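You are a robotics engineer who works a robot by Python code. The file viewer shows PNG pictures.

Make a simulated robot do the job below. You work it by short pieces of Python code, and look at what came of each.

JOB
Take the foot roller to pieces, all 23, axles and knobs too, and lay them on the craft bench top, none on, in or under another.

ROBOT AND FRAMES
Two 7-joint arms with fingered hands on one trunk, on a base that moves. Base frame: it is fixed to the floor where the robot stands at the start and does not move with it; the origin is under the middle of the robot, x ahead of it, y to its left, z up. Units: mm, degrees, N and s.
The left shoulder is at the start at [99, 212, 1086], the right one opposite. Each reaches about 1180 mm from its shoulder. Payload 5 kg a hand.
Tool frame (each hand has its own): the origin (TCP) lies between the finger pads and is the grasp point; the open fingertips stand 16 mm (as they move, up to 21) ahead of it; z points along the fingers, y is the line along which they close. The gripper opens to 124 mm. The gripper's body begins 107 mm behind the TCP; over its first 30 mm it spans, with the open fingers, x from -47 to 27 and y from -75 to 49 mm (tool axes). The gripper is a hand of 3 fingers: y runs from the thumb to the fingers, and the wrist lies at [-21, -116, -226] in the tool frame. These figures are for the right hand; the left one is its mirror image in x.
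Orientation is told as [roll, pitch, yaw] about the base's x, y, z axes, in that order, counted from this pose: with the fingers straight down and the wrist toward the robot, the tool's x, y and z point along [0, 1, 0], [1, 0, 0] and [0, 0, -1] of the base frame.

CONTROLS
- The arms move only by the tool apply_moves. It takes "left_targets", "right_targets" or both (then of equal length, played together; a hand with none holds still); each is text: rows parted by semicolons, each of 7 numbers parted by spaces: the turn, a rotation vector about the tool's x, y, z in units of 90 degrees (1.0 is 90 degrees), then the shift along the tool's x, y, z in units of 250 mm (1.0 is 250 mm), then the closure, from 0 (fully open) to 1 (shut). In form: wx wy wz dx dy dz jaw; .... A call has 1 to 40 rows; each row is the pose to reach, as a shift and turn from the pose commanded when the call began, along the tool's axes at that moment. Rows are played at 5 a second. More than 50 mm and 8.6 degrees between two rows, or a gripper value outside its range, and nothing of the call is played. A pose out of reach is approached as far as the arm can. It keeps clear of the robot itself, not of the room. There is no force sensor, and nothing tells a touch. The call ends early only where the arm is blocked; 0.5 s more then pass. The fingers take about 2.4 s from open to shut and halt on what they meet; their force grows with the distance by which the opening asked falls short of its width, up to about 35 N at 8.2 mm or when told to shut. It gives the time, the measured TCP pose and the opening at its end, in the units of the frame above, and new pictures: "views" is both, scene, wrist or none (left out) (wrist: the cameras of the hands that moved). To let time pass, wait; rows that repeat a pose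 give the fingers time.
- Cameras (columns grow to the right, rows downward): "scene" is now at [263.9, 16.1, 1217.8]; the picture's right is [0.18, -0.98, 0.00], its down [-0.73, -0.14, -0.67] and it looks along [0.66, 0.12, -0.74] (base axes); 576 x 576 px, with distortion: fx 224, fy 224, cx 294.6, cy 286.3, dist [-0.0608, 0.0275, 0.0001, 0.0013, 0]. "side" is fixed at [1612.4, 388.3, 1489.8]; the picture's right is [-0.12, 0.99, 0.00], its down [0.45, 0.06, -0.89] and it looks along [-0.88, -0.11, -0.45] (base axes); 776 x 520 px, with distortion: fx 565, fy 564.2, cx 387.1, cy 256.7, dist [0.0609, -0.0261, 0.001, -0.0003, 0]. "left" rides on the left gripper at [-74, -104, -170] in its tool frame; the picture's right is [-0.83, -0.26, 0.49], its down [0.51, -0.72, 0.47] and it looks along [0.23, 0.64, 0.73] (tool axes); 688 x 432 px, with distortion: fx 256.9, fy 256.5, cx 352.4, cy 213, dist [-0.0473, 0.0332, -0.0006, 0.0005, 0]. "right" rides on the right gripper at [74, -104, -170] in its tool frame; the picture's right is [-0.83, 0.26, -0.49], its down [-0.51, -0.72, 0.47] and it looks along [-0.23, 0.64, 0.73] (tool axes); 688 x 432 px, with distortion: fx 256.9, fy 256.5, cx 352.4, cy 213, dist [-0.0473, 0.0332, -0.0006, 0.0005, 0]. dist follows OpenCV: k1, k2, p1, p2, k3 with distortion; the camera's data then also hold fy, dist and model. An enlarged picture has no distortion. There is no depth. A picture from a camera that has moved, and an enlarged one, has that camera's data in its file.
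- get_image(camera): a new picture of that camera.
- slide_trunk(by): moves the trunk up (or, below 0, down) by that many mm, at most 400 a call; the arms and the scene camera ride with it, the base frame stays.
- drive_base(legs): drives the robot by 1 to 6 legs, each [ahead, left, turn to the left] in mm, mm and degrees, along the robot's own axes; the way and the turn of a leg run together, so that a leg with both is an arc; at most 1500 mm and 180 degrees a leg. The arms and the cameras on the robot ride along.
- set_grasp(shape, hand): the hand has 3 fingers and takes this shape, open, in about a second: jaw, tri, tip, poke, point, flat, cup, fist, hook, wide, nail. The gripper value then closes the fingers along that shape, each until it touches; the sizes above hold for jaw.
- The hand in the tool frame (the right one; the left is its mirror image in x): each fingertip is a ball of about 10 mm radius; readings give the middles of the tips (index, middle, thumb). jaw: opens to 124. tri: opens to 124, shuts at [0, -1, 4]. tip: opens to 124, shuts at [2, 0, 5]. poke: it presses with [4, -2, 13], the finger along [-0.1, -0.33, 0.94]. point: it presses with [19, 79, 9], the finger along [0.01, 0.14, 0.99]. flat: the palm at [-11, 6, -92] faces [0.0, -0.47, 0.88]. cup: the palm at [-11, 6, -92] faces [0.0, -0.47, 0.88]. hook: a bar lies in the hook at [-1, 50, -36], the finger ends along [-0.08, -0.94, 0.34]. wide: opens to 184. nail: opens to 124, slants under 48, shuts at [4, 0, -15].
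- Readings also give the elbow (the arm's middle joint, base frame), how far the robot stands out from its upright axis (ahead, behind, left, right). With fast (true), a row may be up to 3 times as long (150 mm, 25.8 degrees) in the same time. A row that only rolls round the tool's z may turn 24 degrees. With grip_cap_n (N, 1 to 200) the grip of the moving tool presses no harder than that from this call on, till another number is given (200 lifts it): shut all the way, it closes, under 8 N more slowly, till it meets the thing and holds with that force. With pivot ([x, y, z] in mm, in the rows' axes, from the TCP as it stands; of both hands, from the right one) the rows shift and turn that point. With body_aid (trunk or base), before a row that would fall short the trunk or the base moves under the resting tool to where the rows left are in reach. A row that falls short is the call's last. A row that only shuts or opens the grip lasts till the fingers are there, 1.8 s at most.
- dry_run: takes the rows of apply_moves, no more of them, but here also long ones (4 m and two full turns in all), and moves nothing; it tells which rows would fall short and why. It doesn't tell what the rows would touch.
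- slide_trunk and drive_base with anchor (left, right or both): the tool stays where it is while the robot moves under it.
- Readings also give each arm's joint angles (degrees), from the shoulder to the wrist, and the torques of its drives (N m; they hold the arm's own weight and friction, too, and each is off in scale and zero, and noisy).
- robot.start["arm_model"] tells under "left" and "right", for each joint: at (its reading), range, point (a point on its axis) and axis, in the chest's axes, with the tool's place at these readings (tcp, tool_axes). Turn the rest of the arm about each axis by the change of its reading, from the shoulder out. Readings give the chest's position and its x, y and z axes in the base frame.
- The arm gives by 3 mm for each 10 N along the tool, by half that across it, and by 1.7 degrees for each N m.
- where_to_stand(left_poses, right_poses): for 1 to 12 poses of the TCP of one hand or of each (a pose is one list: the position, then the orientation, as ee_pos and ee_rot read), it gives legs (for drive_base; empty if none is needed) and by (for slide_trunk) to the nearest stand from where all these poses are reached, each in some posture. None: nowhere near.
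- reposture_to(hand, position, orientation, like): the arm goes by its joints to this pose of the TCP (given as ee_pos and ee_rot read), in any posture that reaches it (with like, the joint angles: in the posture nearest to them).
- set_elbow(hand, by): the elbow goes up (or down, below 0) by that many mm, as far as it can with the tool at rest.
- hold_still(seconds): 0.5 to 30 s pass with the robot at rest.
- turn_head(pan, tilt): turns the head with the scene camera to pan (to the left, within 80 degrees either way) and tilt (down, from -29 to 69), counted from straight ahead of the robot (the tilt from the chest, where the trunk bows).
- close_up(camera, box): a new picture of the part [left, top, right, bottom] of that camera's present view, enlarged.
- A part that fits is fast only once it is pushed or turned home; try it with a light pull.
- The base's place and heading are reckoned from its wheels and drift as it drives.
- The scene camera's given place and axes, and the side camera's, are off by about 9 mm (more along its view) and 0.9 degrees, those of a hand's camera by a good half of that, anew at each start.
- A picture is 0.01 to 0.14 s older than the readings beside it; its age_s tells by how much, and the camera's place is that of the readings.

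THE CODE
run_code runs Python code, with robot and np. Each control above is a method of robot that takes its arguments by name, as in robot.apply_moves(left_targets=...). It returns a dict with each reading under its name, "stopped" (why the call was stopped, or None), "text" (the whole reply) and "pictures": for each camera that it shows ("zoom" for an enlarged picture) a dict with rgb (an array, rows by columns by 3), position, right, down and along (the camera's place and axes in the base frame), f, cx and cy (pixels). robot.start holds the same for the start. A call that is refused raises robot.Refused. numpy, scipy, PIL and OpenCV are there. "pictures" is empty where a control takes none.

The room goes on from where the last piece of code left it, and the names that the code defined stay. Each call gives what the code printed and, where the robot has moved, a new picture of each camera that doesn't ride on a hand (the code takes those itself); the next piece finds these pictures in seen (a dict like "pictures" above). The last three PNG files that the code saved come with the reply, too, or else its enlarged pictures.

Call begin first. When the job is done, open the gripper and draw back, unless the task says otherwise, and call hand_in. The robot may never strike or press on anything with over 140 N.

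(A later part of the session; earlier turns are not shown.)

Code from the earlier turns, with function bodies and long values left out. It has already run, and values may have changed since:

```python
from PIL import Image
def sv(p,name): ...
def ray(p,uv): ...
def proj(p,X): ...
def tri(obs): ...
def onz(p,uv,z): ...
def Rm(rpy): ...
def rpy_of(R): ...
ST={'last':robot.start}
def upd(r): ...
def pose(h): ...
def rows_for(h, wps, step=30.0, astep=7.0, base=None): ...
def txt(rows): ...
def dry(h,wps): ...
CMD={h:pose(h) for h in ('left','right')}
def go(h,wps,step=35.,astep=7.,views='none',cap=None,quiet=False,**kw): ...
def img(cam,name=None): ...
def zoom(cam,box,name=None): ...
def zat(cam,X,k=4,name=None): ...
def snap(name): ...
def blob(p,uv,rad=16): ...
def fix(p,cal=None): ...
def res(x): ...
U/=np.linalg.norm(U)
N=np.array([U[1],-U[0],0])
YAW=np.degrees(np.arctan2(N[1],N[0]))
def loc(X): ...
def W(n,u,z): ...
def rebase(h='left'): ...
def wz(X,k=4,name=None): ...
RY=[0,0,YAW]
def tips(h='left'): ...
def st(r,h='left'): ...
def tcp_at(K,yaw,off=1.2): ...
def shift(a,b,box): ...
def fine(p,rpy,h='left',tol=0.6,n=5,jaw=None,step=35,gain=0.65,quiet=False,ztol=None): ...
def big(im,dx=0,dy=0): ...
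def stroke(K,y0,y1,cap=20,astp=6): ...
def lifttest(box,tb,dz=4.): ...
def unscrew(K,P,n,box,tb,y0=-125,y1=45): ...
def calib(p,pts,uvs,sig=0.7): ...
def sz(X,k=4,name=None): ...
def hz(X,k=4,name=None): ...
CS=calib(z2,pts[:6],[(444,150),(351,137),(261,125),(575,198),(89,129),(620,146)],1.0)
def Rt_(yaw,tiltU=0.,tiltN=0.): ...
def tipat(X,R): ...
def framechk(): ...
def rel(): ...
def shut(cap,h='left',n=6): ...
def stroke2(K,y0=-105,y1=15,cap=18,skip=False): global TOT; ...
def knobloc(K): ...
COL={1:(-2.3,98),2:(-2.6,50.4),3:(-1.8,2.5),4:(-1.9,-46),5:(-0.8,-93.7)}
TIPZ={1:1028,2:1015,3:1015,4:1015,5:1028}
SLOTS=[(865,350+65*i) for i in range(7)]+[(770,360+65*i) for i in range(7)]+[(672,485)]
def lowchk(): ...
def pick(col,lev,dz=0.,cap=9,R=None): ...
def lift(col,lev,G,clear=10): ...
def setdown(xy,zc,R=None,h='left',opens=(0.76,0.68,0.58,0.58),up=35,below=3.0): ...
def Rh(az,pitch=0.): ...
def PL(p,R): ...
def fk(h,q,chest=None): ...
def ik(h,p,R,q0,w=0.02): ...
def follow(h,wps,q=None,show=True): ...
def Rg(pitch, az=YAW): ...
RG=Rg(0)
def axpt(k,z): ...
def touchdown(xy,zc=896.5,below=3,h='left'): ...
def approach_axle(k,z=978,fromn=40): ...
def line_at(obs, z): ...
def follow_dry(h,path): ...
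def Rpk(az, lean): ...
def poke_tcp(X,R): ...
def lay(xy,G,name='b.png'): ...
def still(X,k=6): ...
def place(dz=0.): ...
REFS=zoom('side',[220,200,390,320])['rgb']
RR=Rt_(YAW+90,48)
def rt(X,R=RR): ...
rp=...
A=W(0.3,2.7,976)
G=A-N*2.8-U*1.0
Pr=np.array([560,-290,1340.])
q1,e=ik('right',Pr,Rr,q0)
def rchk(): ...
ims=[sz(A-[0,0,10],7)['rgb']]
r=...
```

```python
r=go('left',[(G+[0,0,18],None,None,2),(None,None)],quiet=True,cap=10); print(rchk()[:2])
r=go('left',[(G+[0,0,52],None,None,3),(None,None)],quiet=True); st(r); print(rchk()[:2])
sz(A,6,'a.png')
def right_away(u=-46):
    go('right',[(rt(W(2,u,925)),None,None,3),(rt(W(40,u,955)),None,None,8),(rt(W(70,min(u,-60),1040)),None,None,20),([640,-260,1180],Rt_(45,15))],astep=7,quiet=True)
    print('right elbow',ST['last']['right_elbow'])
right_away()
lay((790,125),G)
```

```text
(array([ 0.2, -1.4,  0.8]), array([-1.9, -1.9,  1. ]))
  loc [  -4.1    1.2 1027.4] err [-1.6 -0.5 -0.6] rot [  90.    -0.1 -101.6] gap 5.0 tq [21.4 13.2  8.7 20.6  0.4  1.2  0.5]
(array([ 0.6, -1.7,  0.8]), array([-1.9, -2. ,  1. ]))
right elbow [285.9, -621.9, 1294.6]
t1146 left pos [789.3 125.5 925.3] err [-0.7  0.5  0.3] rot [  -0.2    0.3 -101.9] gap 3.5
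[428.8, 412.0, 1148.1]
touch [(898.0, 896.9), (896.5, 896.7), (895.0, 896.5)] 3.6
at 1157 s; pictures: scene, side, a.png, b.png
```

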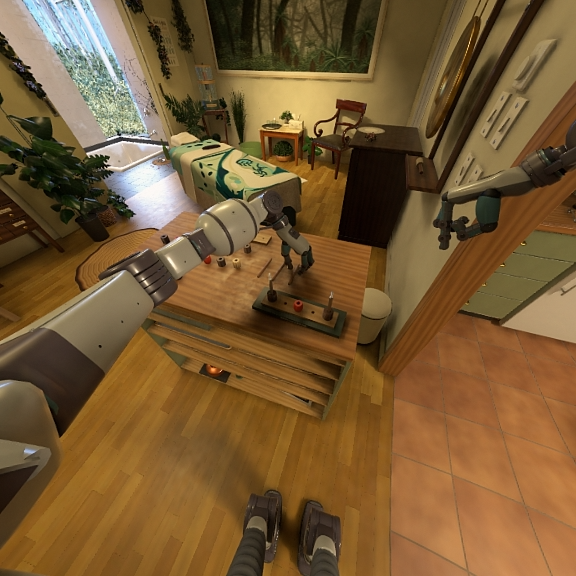

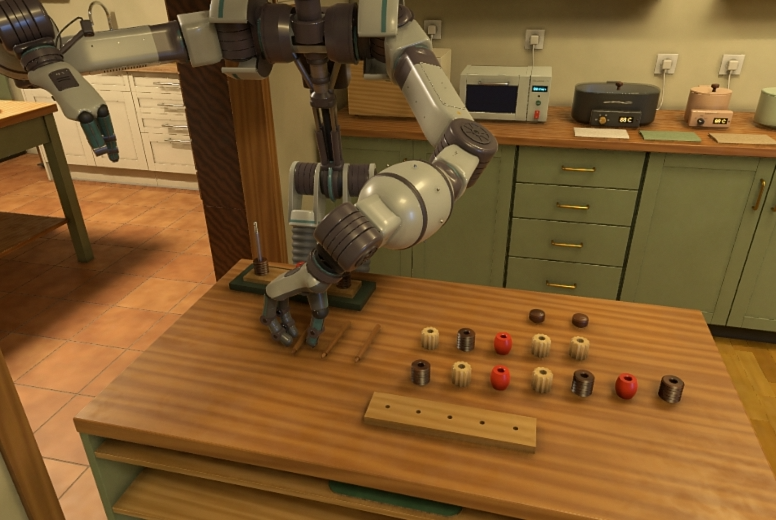

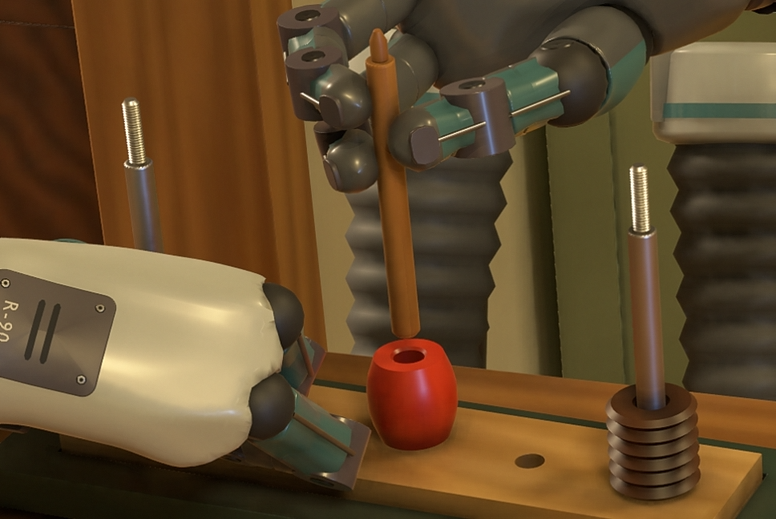

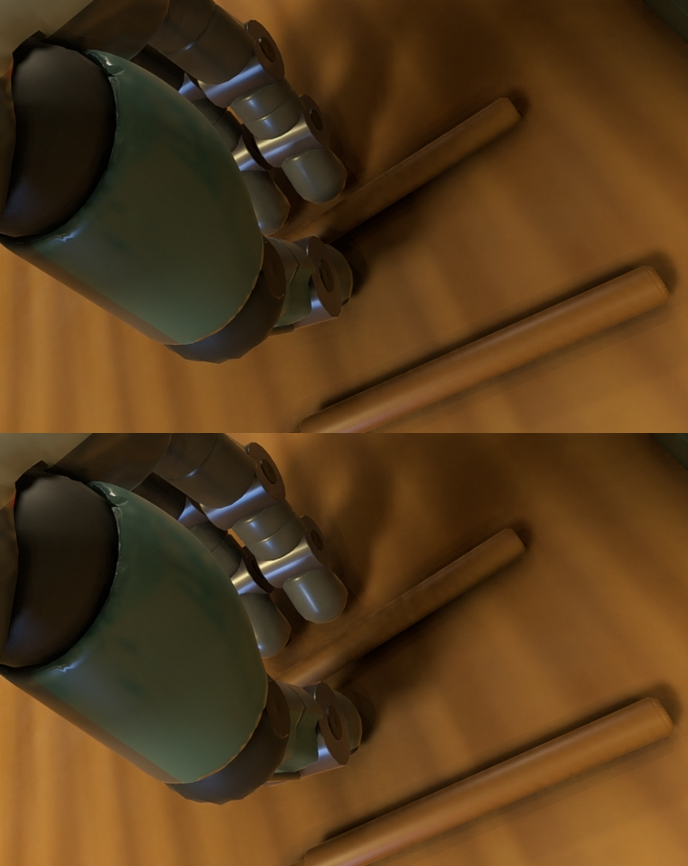

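```python
p=CMD['left'][0]
go('left',[(p+[0,0,25],None,None,4),([780,150,1070],None,0.6)],quiet=True)
go('left',[(W(10,70,1075),RY)],astep=8); rebase('left')
a=wz(W(0,0,935),2.5,'a.png'); c=sz(W(0,0,950),6,'c.png'); b=hz(W(0,0,950),5,'b.png')
for p_ in (a,c,b): print(proj(p_,[W(0,2.5,939)]))
```

```text
t1163 left pos [ 618.5  143.6 1074.6] err [-0.5  0.  -0.4] rot [  0.   -0.1 -11.9] gap 49.1
[[345.1 203.9]]
[[401.6 299.3]]
[[278.9 296.4]]
at 1163 s; pictures: scene, side, a.png, c.png, b.png
```

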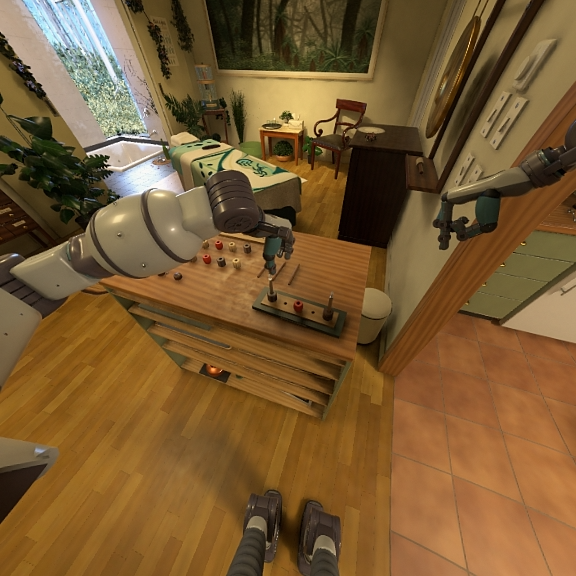

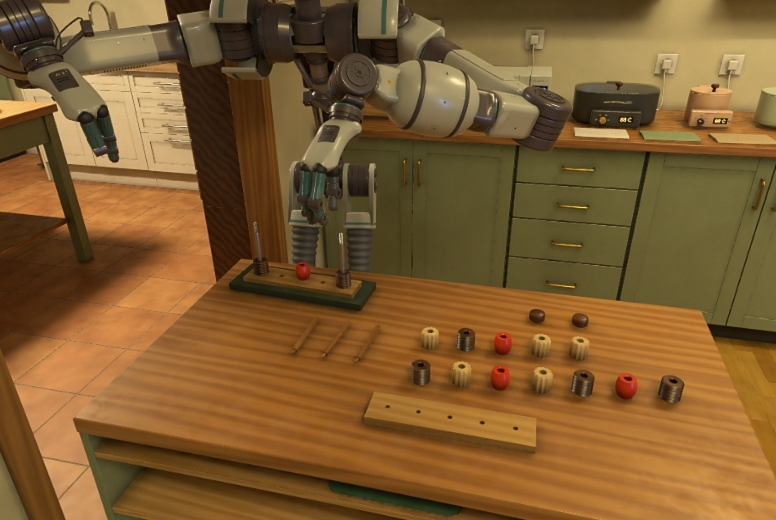

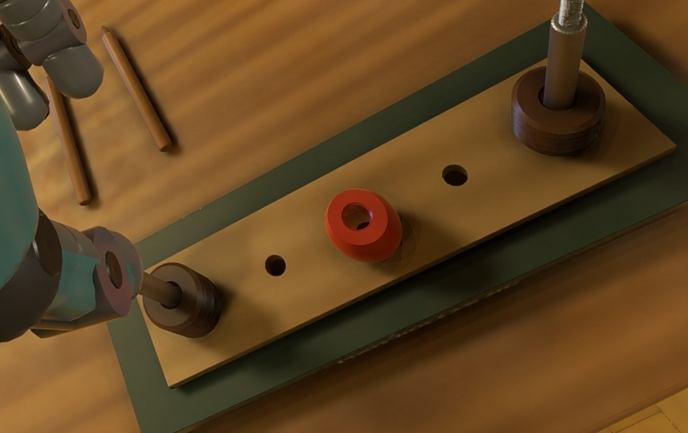

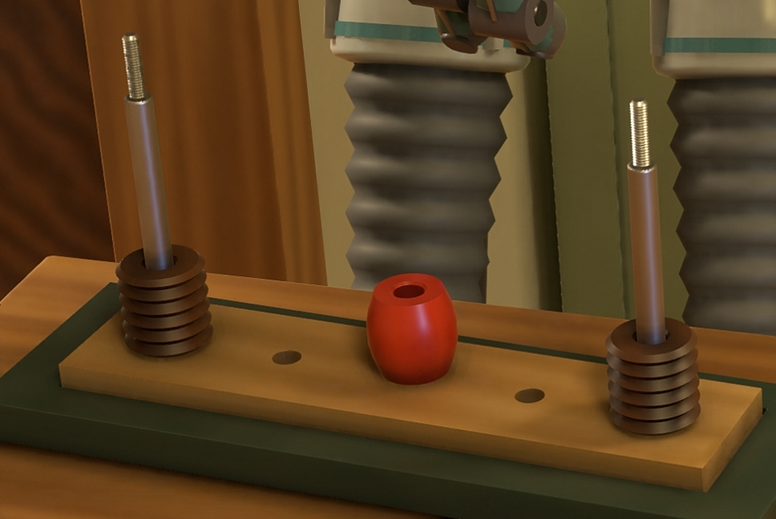

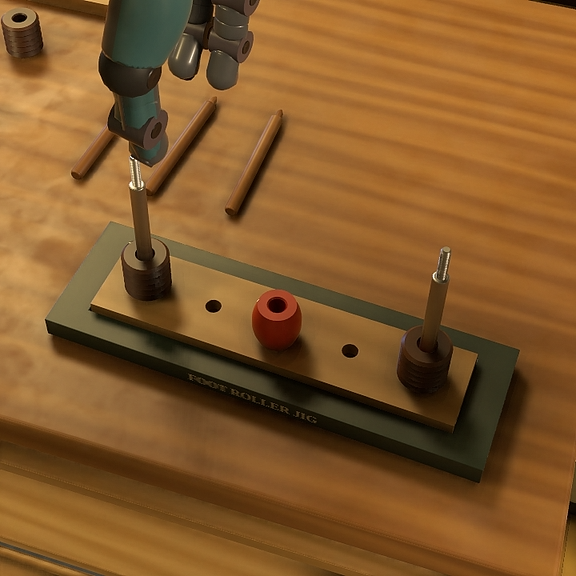

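```python
P_={}
for n,o in [('r3',[(a,(357,215)),(c,(408,291)),(b,(276,304))]),('h2',[(a,(275,265)),(c,(530,396)),(b,(213,306))]),('h4',[(a,(455,175)),(c,(287,358)),(b,(350,351))]),('tip5',[(c,(131,36)),(b,(446,250))])]:
    X,e=tri(o); print(n,loc(X),e); P_[n]=loc(X)
REFS=zoom('side',[220,200,390,320])['rgb']
COL[3]=tuple(P_['r3'][:2]); TIPZ[3]=1028
G=pick(3,1,dz=0.5); cur=lift(3,1,G,clear=6); place(dz=0)
sz([820,560,890],2.2,'c.png')
```

```text
r3 [ -6.7   1.4 939. ] [0.7, 0.4, 0.5]
h2 [ -1.2  48.9 907.2] [0.3, 0.5, 0.2]
h4 [ -0.4 -47.1 907. ] [0.3, 0.9, 0.6]
tip5 [   0.4  -94.9 1027.5] [0.4, 0.4]
fine t1167 left loc [ -7.5   1.5 928.1] err [ 0.3 -0.   0.3] ang 0.3 n 0 gap 49.1
grip gap 23.0 tips [ 11.6 -11.6 923.1  11.7  13.  924.9 -32.    1.1 925.6]
after 8: [ 0. -0.  1.] [0. 0. 1.]
  loc [  -6.7    0.8 1053.1] err [ 1.2 -0.6 -1.7] rot [  0.2   0.1 -11.7] gap 23.1 tq [40.6  5.  11.5  9.1 -1.   0.5  0.5]
after lift: [-0. -0.  1.] [0. 0. 1.]
setdown (770, 685) [(902.8, 902.4), (901.3, 900.8), (899.8, 900.5), (898.3, 901.8)] gap 22.3
at 1193 s; pictures: scene, side, c.png
```

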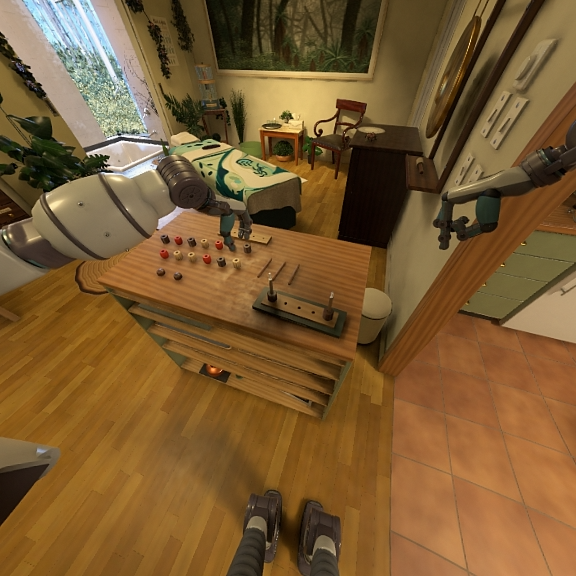

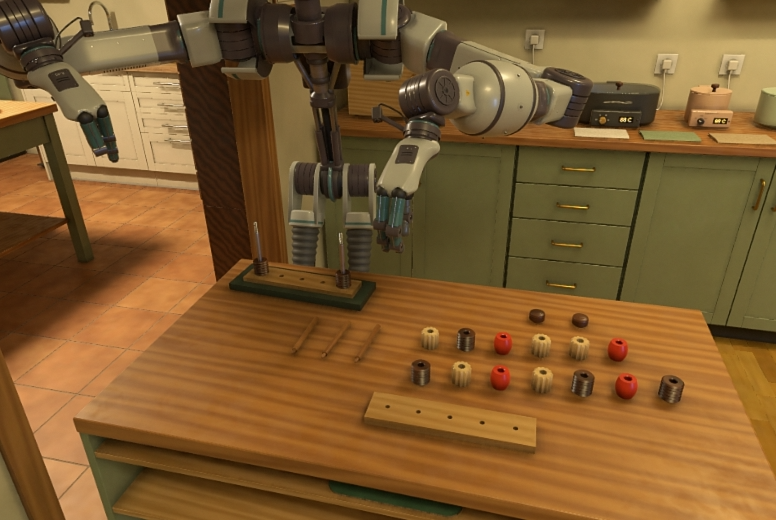

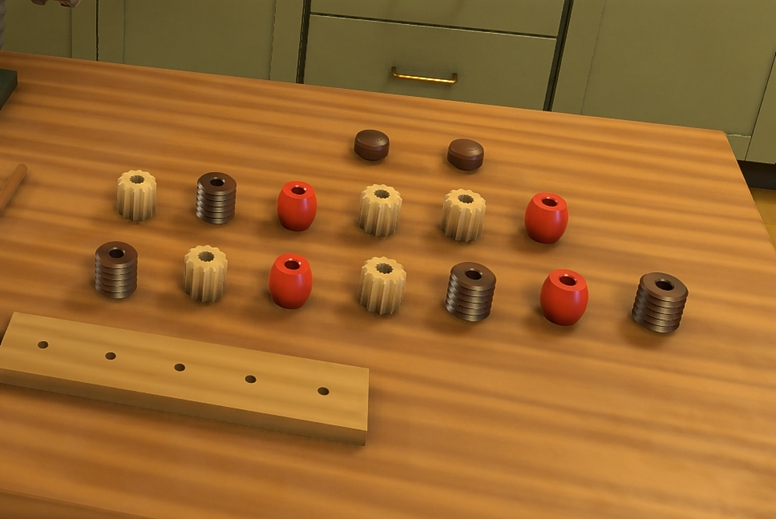

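```python
def left_front(A):
    G=A-N*2.8-U*1.0; l=loc(G)
    go('left',[([720,230,1130],Rg(90),0.8)],astep=8,quiet=True)
    go('left',[(W(60,max(l[1],-20)+30,1125),Rg(45)),(W(-5,l[1],1090),Rg(0))],astep=7,quiet=True); rebase('left')
    go('left',[(W(-36,l[1],1050),RG),(G-N*33,RG,None,15),(None,None)])
    return G
def right_press(u,z=911):
    rebase('right')
    go('right',[(rt(W(70,min(u,-60),1060)),RR),(rt(W(60,u,990)),RR,None,20),(None,None)],astep=6,quiet=True); rebase('right')
    go('right',[(rt(W(35,u,950)),RR,None,10),(rt(W(3,u,928)),None,None,6),(None,None)],quiet=True)
    fine(rt(W(0,u,923)),RR,h='right',n=3,tol=0.8,gain=0.5,step=3)
    press(u,z)
def press(u,z):
    r=go('right',[(rt(W(0-max(0,916-z)*0.3,u,z)),None,None,1.5),(None,None)],quiet=True); st(r,'right'); print(tips('right')[0])
A=W(0.2,-95.2,972); G=left_front(A)
right_press(-47,909)
rebase('left'); fine(G-N*22,RG,step=6,n=2,tol=1.0,gain=0.5)
a=wz(A,2.5,'a.png'); b=hz(A,6,'b.png'); c=sz(A+[0,0,20],7,'c.png')
print(proj(a,[W(0.2,-95.2,z) for z in (945,965)]),proj(b,[W(0.2,-95.2,z) for z in (945,1027.5)]),proj(c,[W(0.2,-95.2,z) for z in (1000,1027.5)]))
```

```text
t1202 left pos [540.  -11.3 970.7] err [-0.3 -1.6 -1.3] rot [  89.9    0.2 -101.7] gap 24.2
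fine t1210 right loc [  7.4 -47.3 921.5] err [ 1.3 -0.1 -0.8] ang 0.1 n 3 gap 0.0
  loc [  7.3 -45.7 912.9] err [3.4 1.8 4.6] rot [48.1 -0.3 78. ] gap 0.0 tq [33.6  2.3  7.8  7.8 -0.3 -0.4 -0.4]
[  1.9 -46.8 914.5]
fine t1216 left loc [-24.9 -95.4 973.2] err [-0.1  0.8  1.2] ang 0.2 n 2 gap 24.2
[[417.9 168.5]
 [370.6 195.5]] [[273.1 322.5]
 [294.2 216.3]] [[390.1 251.9]
 [380.  167.6]]
at 1216 s; pictures: scene, side, a.png, b.png, c.png
```

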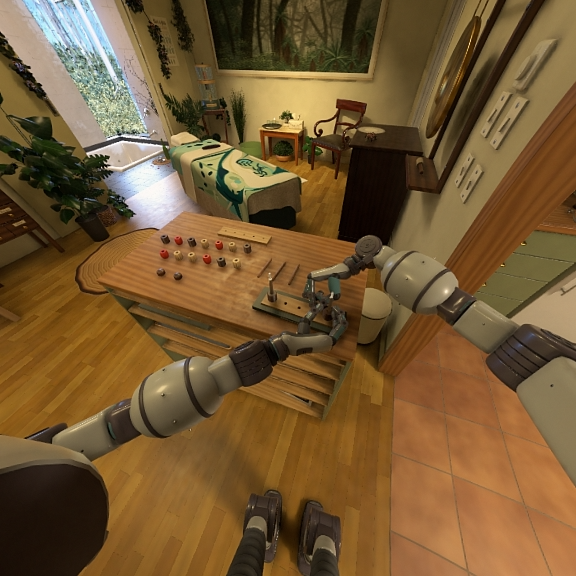

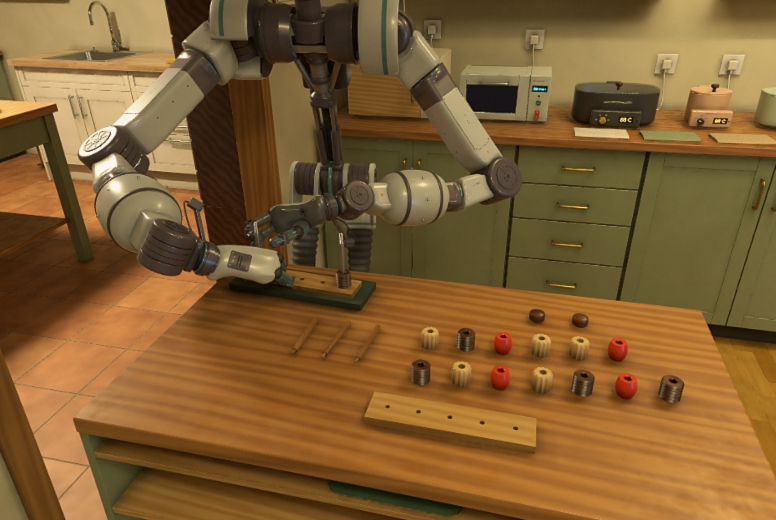

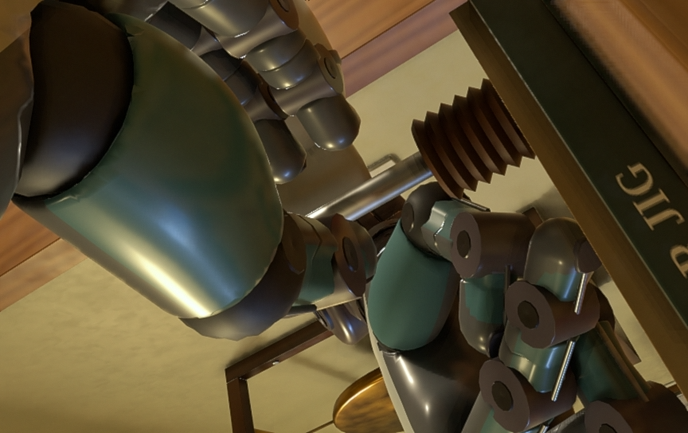

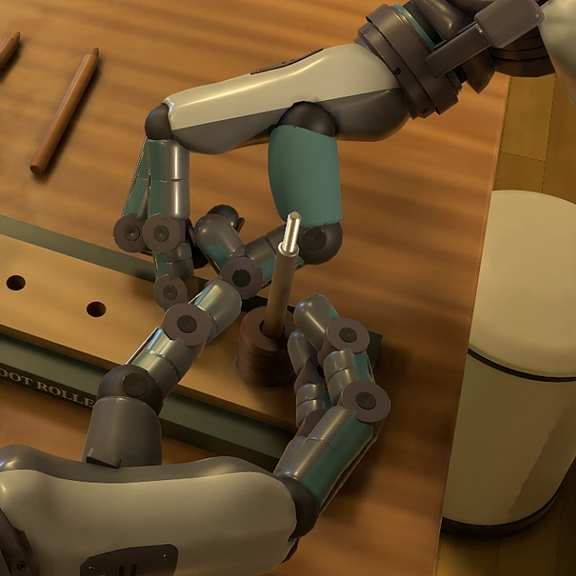

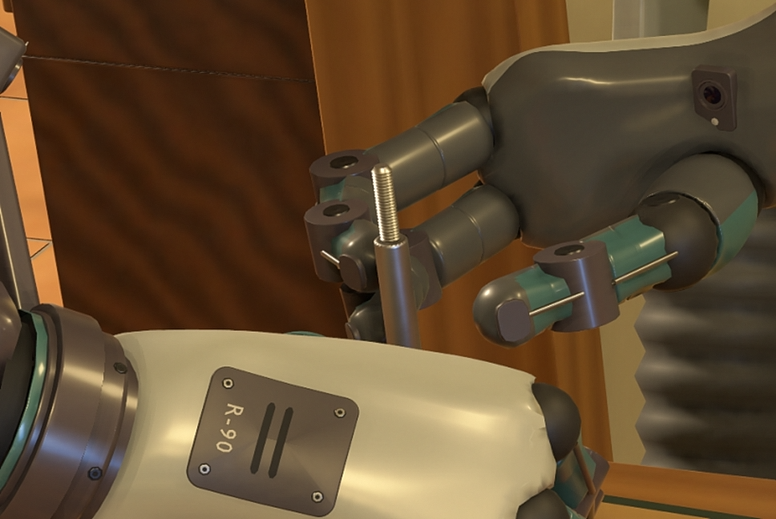

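```python
go('left',[(G,None,None,3),(None,None)],quiet=True); fine(G,RG,n=6,tol=0.8,gain=0.5); print(tips().ravel())
r=shut(22,n=8); st(r); print(tips().ravel())
BX=[228,205,293,250]
i0=zoom('side',BX)['rgb']; tipuv=proj(fix(zoom('side',BX),CS),W(0,-95,1020))[0].astype(int); tb=(tipuv[0]-25,tipuv[1]-55,tipuv[0]+25,tipuv[1]+20)
w0=wz(W(-30,-100,905),3)['rgb']
for dz in (1.5,3,4.5):
    r=go('left',[(G+[0,0,dz],None,None,1.5),(None,None)],quiet=True); st(r)
    i1=zoom('side',BX)['rgb']; print('   tip shift',shift(i0,i1,tb),'right z',pose('right')[0][2],r['right_joint torques'][0])
    if r['left_finger_gap']<2: break
w1=wz(W(-30,-100,905),3)['rgb']
Image.fromarray(np.vstack([i0,i1])).save('a.png'); Image.fromarray(np.vstack([w0,w1])).save('c.png'); hz(A,6,'b.png')
```

```text
fine t1220 left loc [ -2.4 -95.8 971.5] err [ 0.3  0.3 -0.5] ang 0.2 n 2 gap 24.2
[   3.2 -118.1  959.6    2.5 -117.9  983.5    1.7  -73.1  972.4]
  loc [ -1.7 -96.4 972. ] err [ 0.9 -0.2  0. ] rot [  90.1    0.3 -101.9] gap 4.9 tq [19.8  7.8  6.9 24.4  0.2  1.2  0.6]
[   2.8 -106.   959.6    2.3 -107.3  984.2    1.9  -82.8  972. ]
  loc [ -1.4 -96.1 972.2] err [ 1.2  0.1 -1.3] rot [  90.     0.3 -101.9] gap 4.9 tq [21.7  7.4  7.8 27.7 -0.2  1.9  0.4]
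   tip shift [ 2.8 -3.6  1. ] right z 910.5 37.2
  loc [ -1.6 -96.  972.7] err [ 1.   0.2 -2.3] rot [  90.     0.3 -101.9] gap 4.9 tq [25.3  6.8  8.7 31.1 -0.4  2.3  0.3]
   tip shift [ 3.3 -4.7  1. ] right z 910.6 36.45
  loc [ -1.7 -96.4 975. ] err [ 0.9 -0.2 -1.5] rot [  90.     0.3 -101.9] gap 4.9 tq [27.8  6.4  9.5 33.4 -0.8  2.8  0.2]
   tip shift [  8.  -10.8   1. ] right z 911.7 36.87
at 1225 s; pictures: scene, side, a.png, c.png, b.png
```

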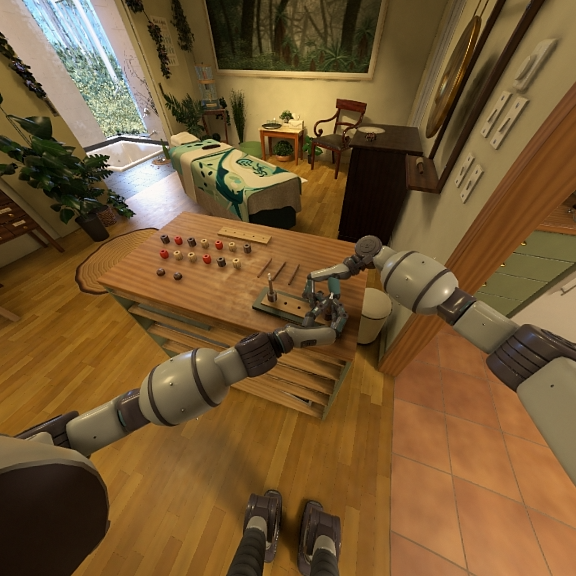

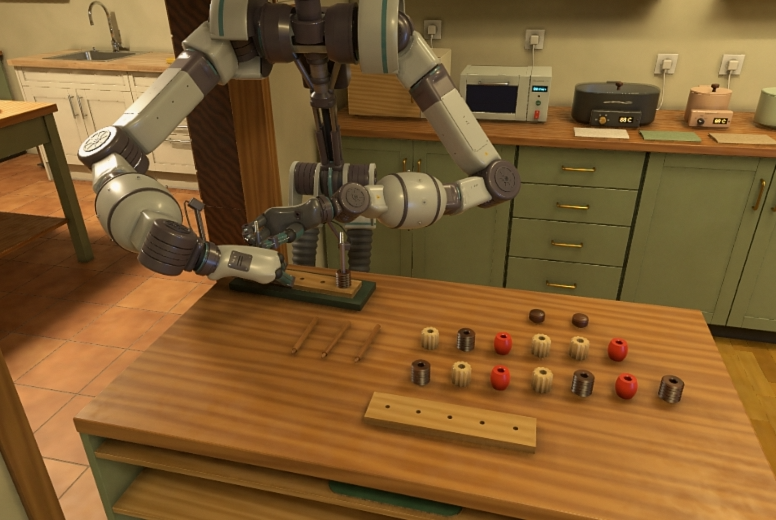

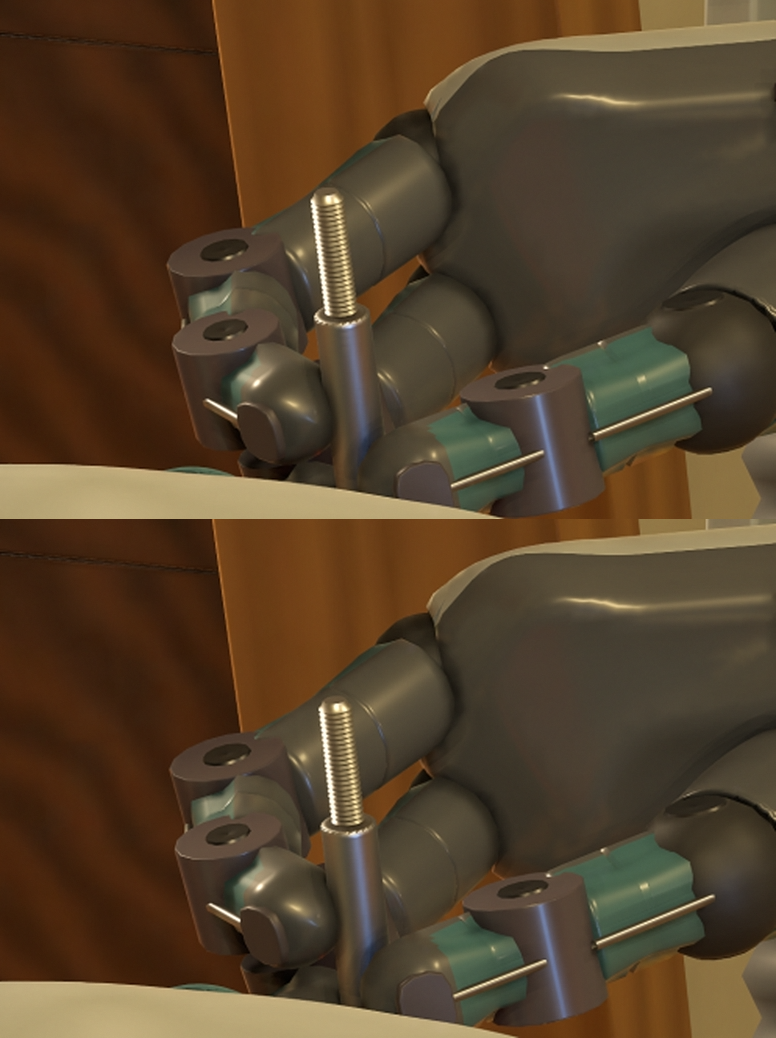

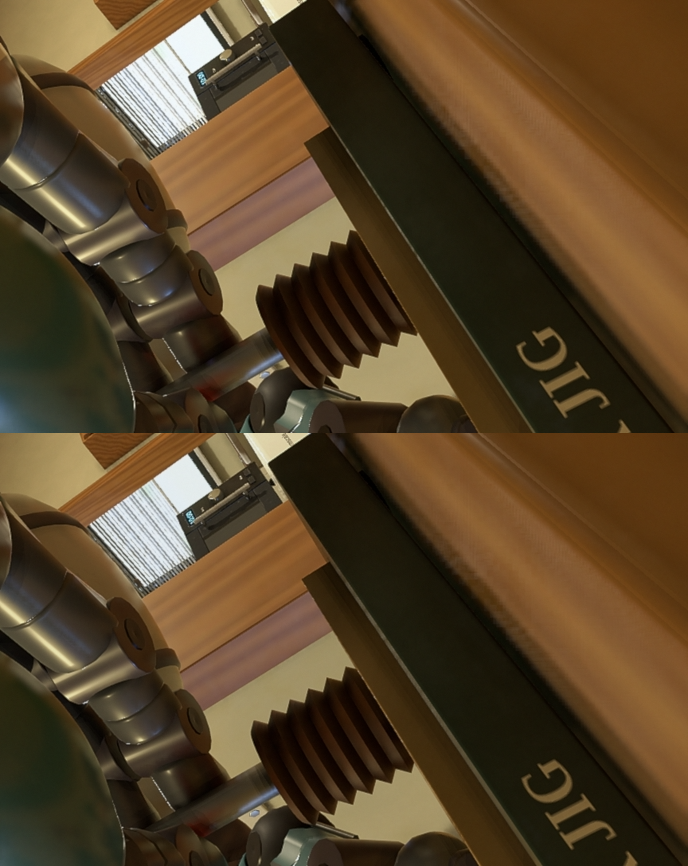

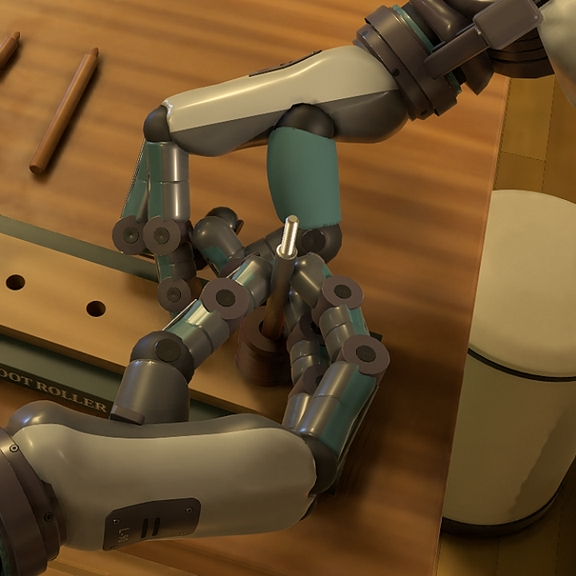

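```python
r=go('left',[(G+[0,0,-0.3],None,None,1.5),(None,None)],quiet=True); st(r)
go('left',[(None,None,0.8)]*3+[(G-N*33,None,None,5)],quiet=True)
right_away(-47)
go('left',[(G-N*33+[0,0,90],None,None,15),(W(10,-20,1110),Rg(30)),(W(30,40,1110),Rg(90),0.6)],astep=7,quiet=True)
go('left',[(W(10,70,1075),RY)],astep=8); rebase('left')
a=wz(W(0,0,935),2.5,'a.png'); c=sz(W(0,0,950),6,'c.png'); b=hz(W(0,0,950),5,'b.png'); print(lowchk()[:2])
```

```text
loc [ -1.4 -96.4 972.8] err [ 1.2 -0.2  1.1] rot [  90.1    0.1 -102. ] gap 4.9 tq [19.6  8.3  6.2 24.8  0.5  1.4  0.6]
right elbow [284.7, -618.4, 1289.9]
t1243 left pos [ 619.4  141.4 1075.6] err [ 0.4 -2.2  0.6] rot [ -0.5  -0.2 -11.5] gap 48.8
(array([ 0., -0.,  1.]), array([-0., -0.,  1.]))
at 1243 s; pictures: scene, side, a.png, c.png, b.png
```

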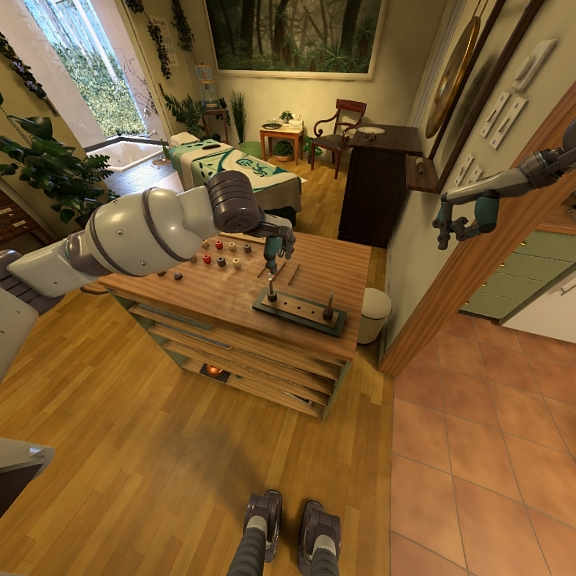

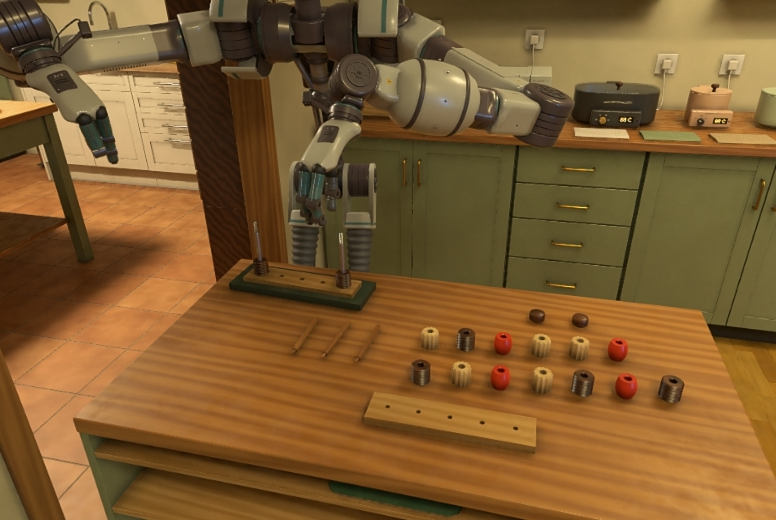

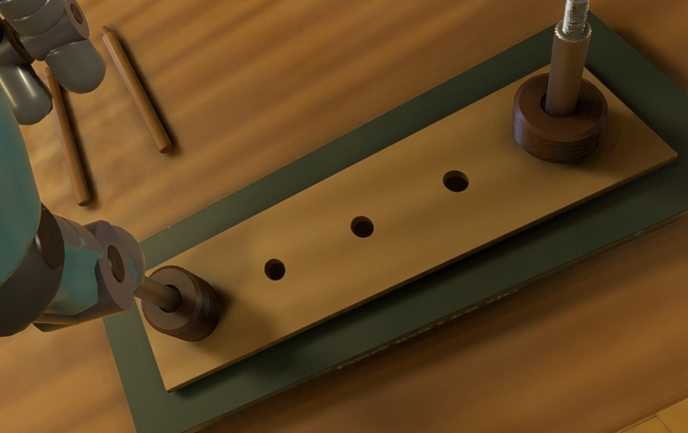

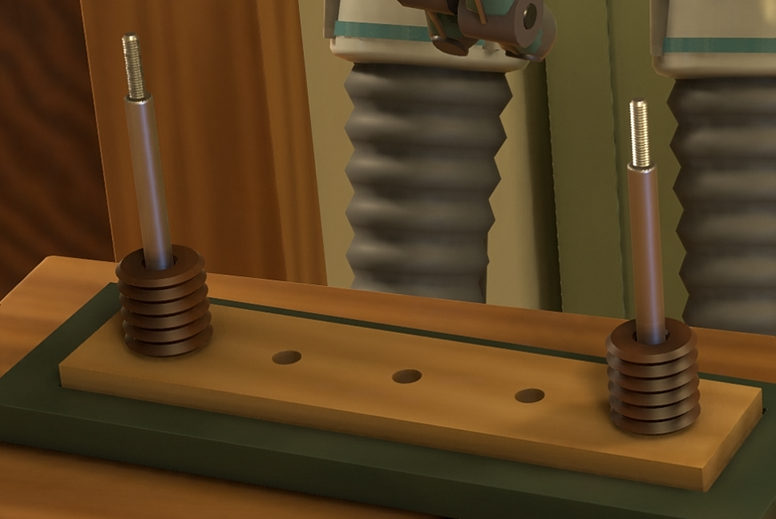

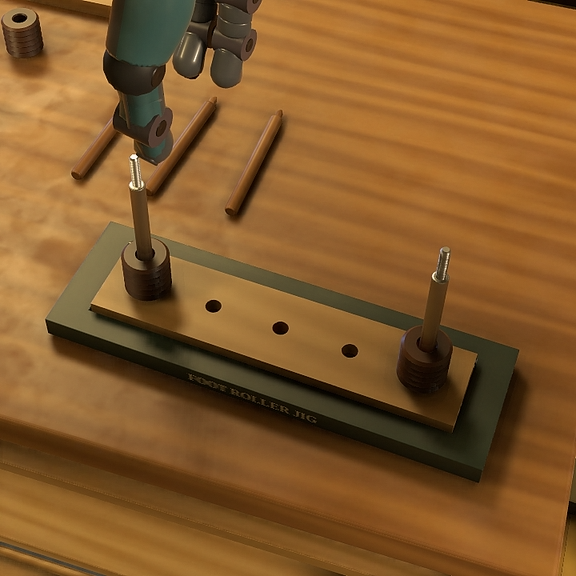

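```python
for n,o in [('r5',[(c,(160,261)),(b,(427,345)),(a,(561,102))]),('r1',[(c,(652,336)),(b,(145,256)),(a,(170,298))]),('t1',[(c,(638,103)),(b,(133,157))])]:
    X,e=tri(o); print(n,loc(X),e)
SLOTS[14]=(675,730)
RT=Rt_(YAW,0,-25)
COL[5]=(-0.2,-95.3+1.8); COL[1]=(-1.6,97.0+1.8)
print(dry('left',[(W(0,-93,1062),RT),(W(0,-93,929),RT),(W(0,-93,1066),RT),([650,300,1066],RT),([770,750,903],RT),([675,730,903],RT)]))
G=pick(5,1,dz=1.8,R=RT); hz(G+[0,0,40],4,'a.png'); sz(G+[0,0,45],5,'c.png'); wz(G+[0,0,20],2,'b.png')
```

```text
r5 [ -0.7 -95.  938.9] [0.6, 0.8, 0.5]
r1 [ -2.9  96.5 938.4] [0.2, 0.4, 0.2]
t1 [  -1.5   96.9 1027.6] [0.7, 0.7]
left hand would fall short: row 5, 6 (row 5: the arm is stretched; short by 48.0 mm and 0.0 degrees; another posture of the arm reaches the last pose; with body_aid the robot looks for a place from which the rows are in reach)
left fingertips at the last pose, as now bent (base frame): [[710.0, 712.0, 908.0], [715.0, 734.0, 899.0], [644.0, 739.0, 905.0]]
fine t1250 left loc [ -2.1 -94.8 928.3] err [-1.  -1.1 -0.8] ang 0.4 n 3 gap 48.8
grip gap 25.4 tips [  18.4 -108.2  929.    21.3  -84.3  919.1  -24.   -96.5  924.7]
at 1253 s; pictures: scene, side, a.png, c.png, b.png
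```

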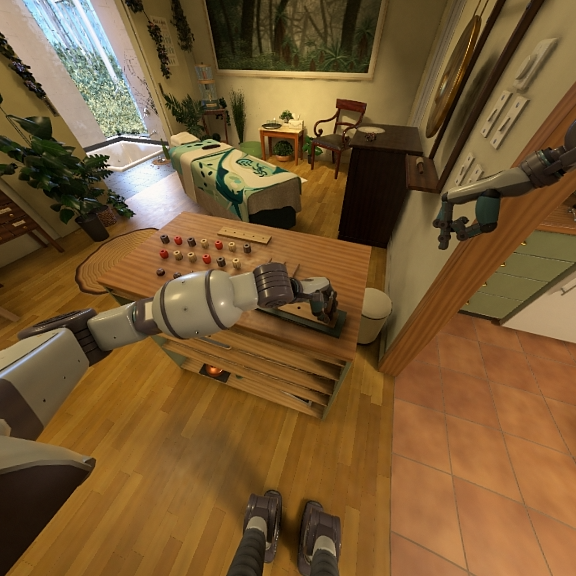

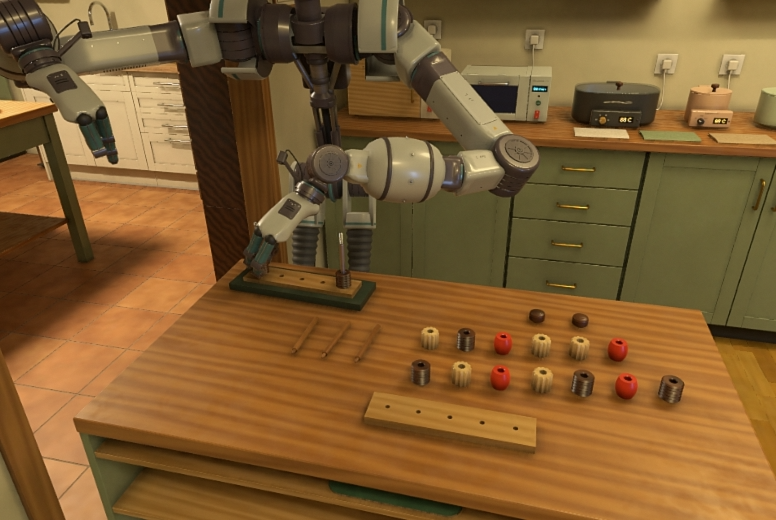

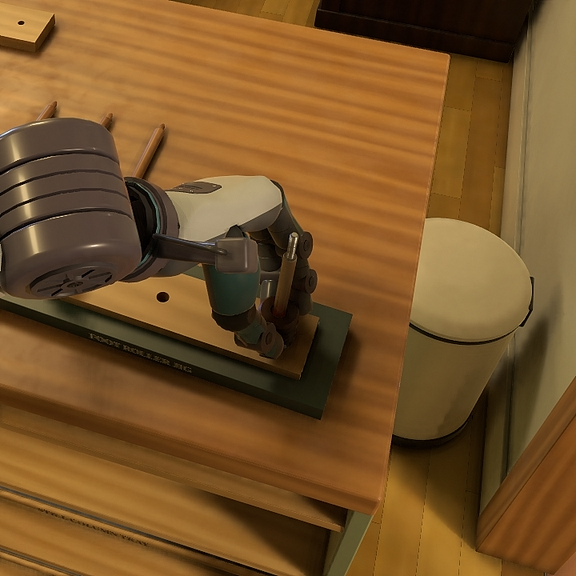

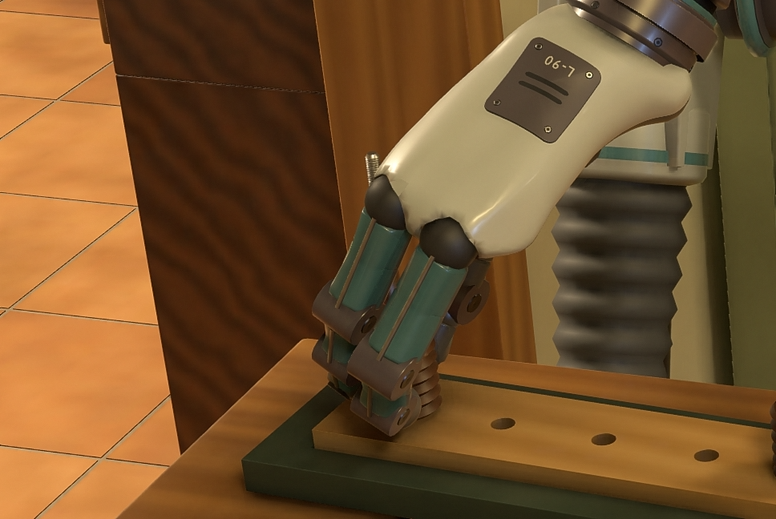

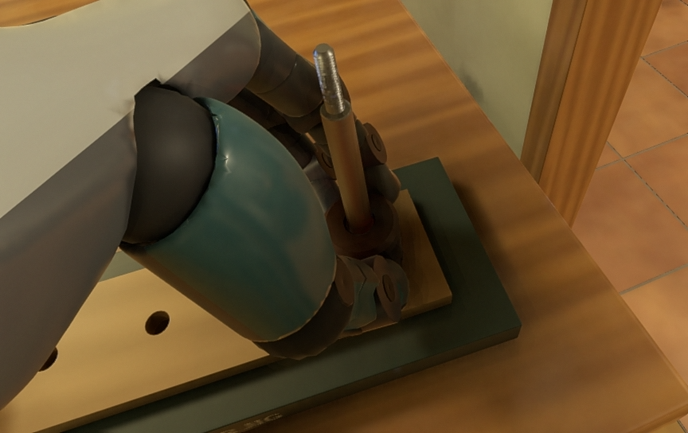

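```python
SLOTS[13]=(675,405); SLOTS[14]=(672,480)
def lift2(G,need):
    for dz in (6,25,55,85,need):
        r=go('left',[(G+[0,0,dz],None,None,2 if dz<10 else 3),(None,None)],quiet=True)
        s1,s2,cur=lowchk(); print(dz,s1,s2,r['left_finger_gap'])
        assert (abs(s1[1])<3 or s1[2]<0.75) and (abs(s2[1])<3 or s2[2]<0.75) and r['left_finger_gap']>15
    return cur
cur=lift2(G,132); Image.fromarray(cur).save('a.png'); sz(CMD['left'][0]-[0,0,10],8,'b.png'); wz(CMD['left'][0],3,'c.png')
```

```text
6 [ 0.  -0.1  0.9] [0. 0. 1.] 24.5
25 [-0.2 -1.   0.9] [ 0.4 -1.1  0.9] 26.1
55 [-0.1 -0.2  0.9] [-0.  -0.1  1. ] 26.3
85 [-0.1 -1.   1. ] [ 0.3 -0.9  0.9] 23.5
132 [-0.  -0.1  1. ] [-0.   0.1  1. ] 24.2
at 1264 s; pictures: scene, side, a.png, b.png, c.png
```

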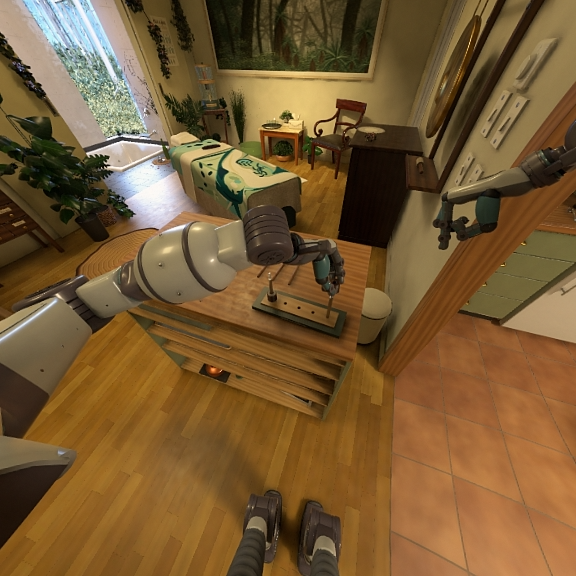

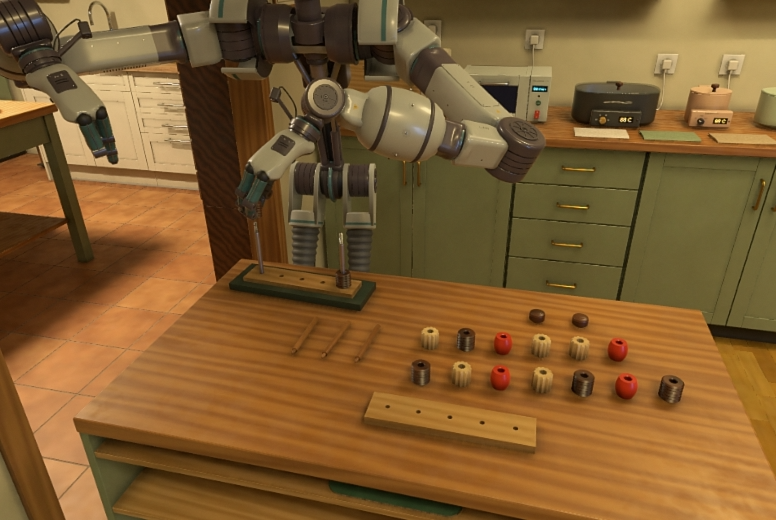

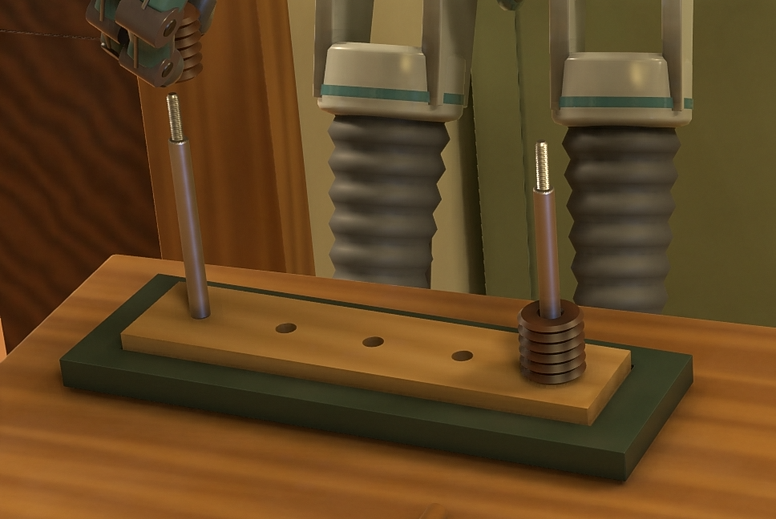

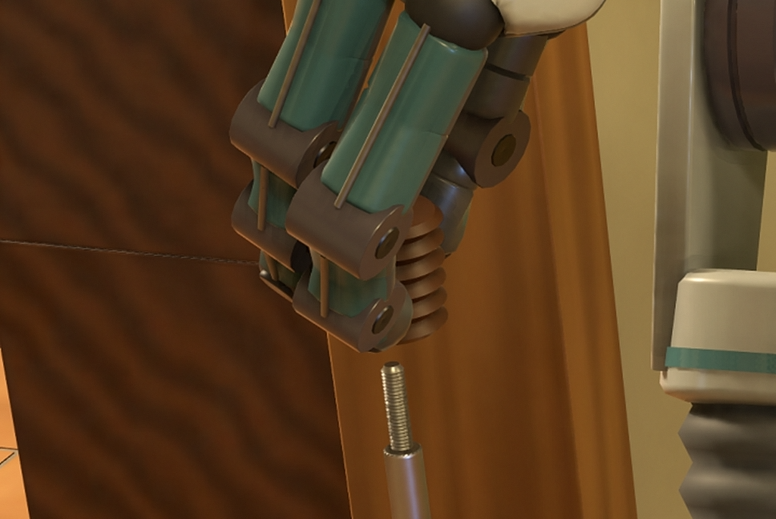

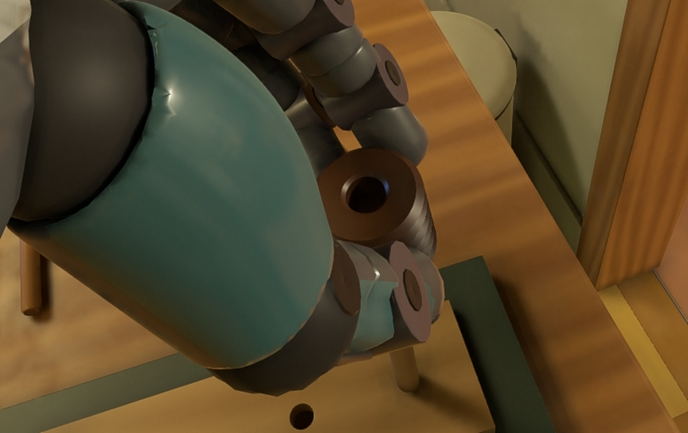

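```python
place(dz=1.0)
G=pick(1,1,dz=1.8,R=RT); cur=lift2(G,132); place(dz=1.0)
sz([780,520,890],2.2,'a.png')
go('left',[(W(60,110,1060),RY)],quiet=True)
wz(W(0,0,910),2.2,'b.png'); 
Image.fromarray(np.vstack([sz(W(0,97,912),16)['rgb'],sz(W(0,-95,912),16)['rgb']])).save('c.png')
```

```text
setdown (675, 405) [(903.8, 904.0), (902.3, 903.0), (900.8, 903.8)] gap 24.4
fine t1284 left loc [ -2.   98.1 929.7] err [ 0.6 -0.8  0.6] ang 0.3 n 0 gap 48.5
grip gap 25.2 tips [ 18.2  84.1 930.2  21.3 108.8 921.  -24.9  96.6 927.6]
6 [ 0.  -0.1  0.9] [0.1 0.2 0.9] 25.4
25 [2.1 0.2 0.9] [ 0.6 -0.1  0.8] 25.8
55 [2.  0.3 0.9] [ 0.7 -0.1  0.9] 25.6
85 [-0.  -0.1  0.9] [-0.1 -0.2  1. ] 25.2
132 [ 0. -0.  1.] [-0.1 -0.1  1. ] 23.0
setdown (672, 480) [(903.8, 905.1), (902.3, 903.3), (900.8, 903.9)] gap 24.2
at 1312 s; pictures: scene, side, a.png, b.png, c.png
```

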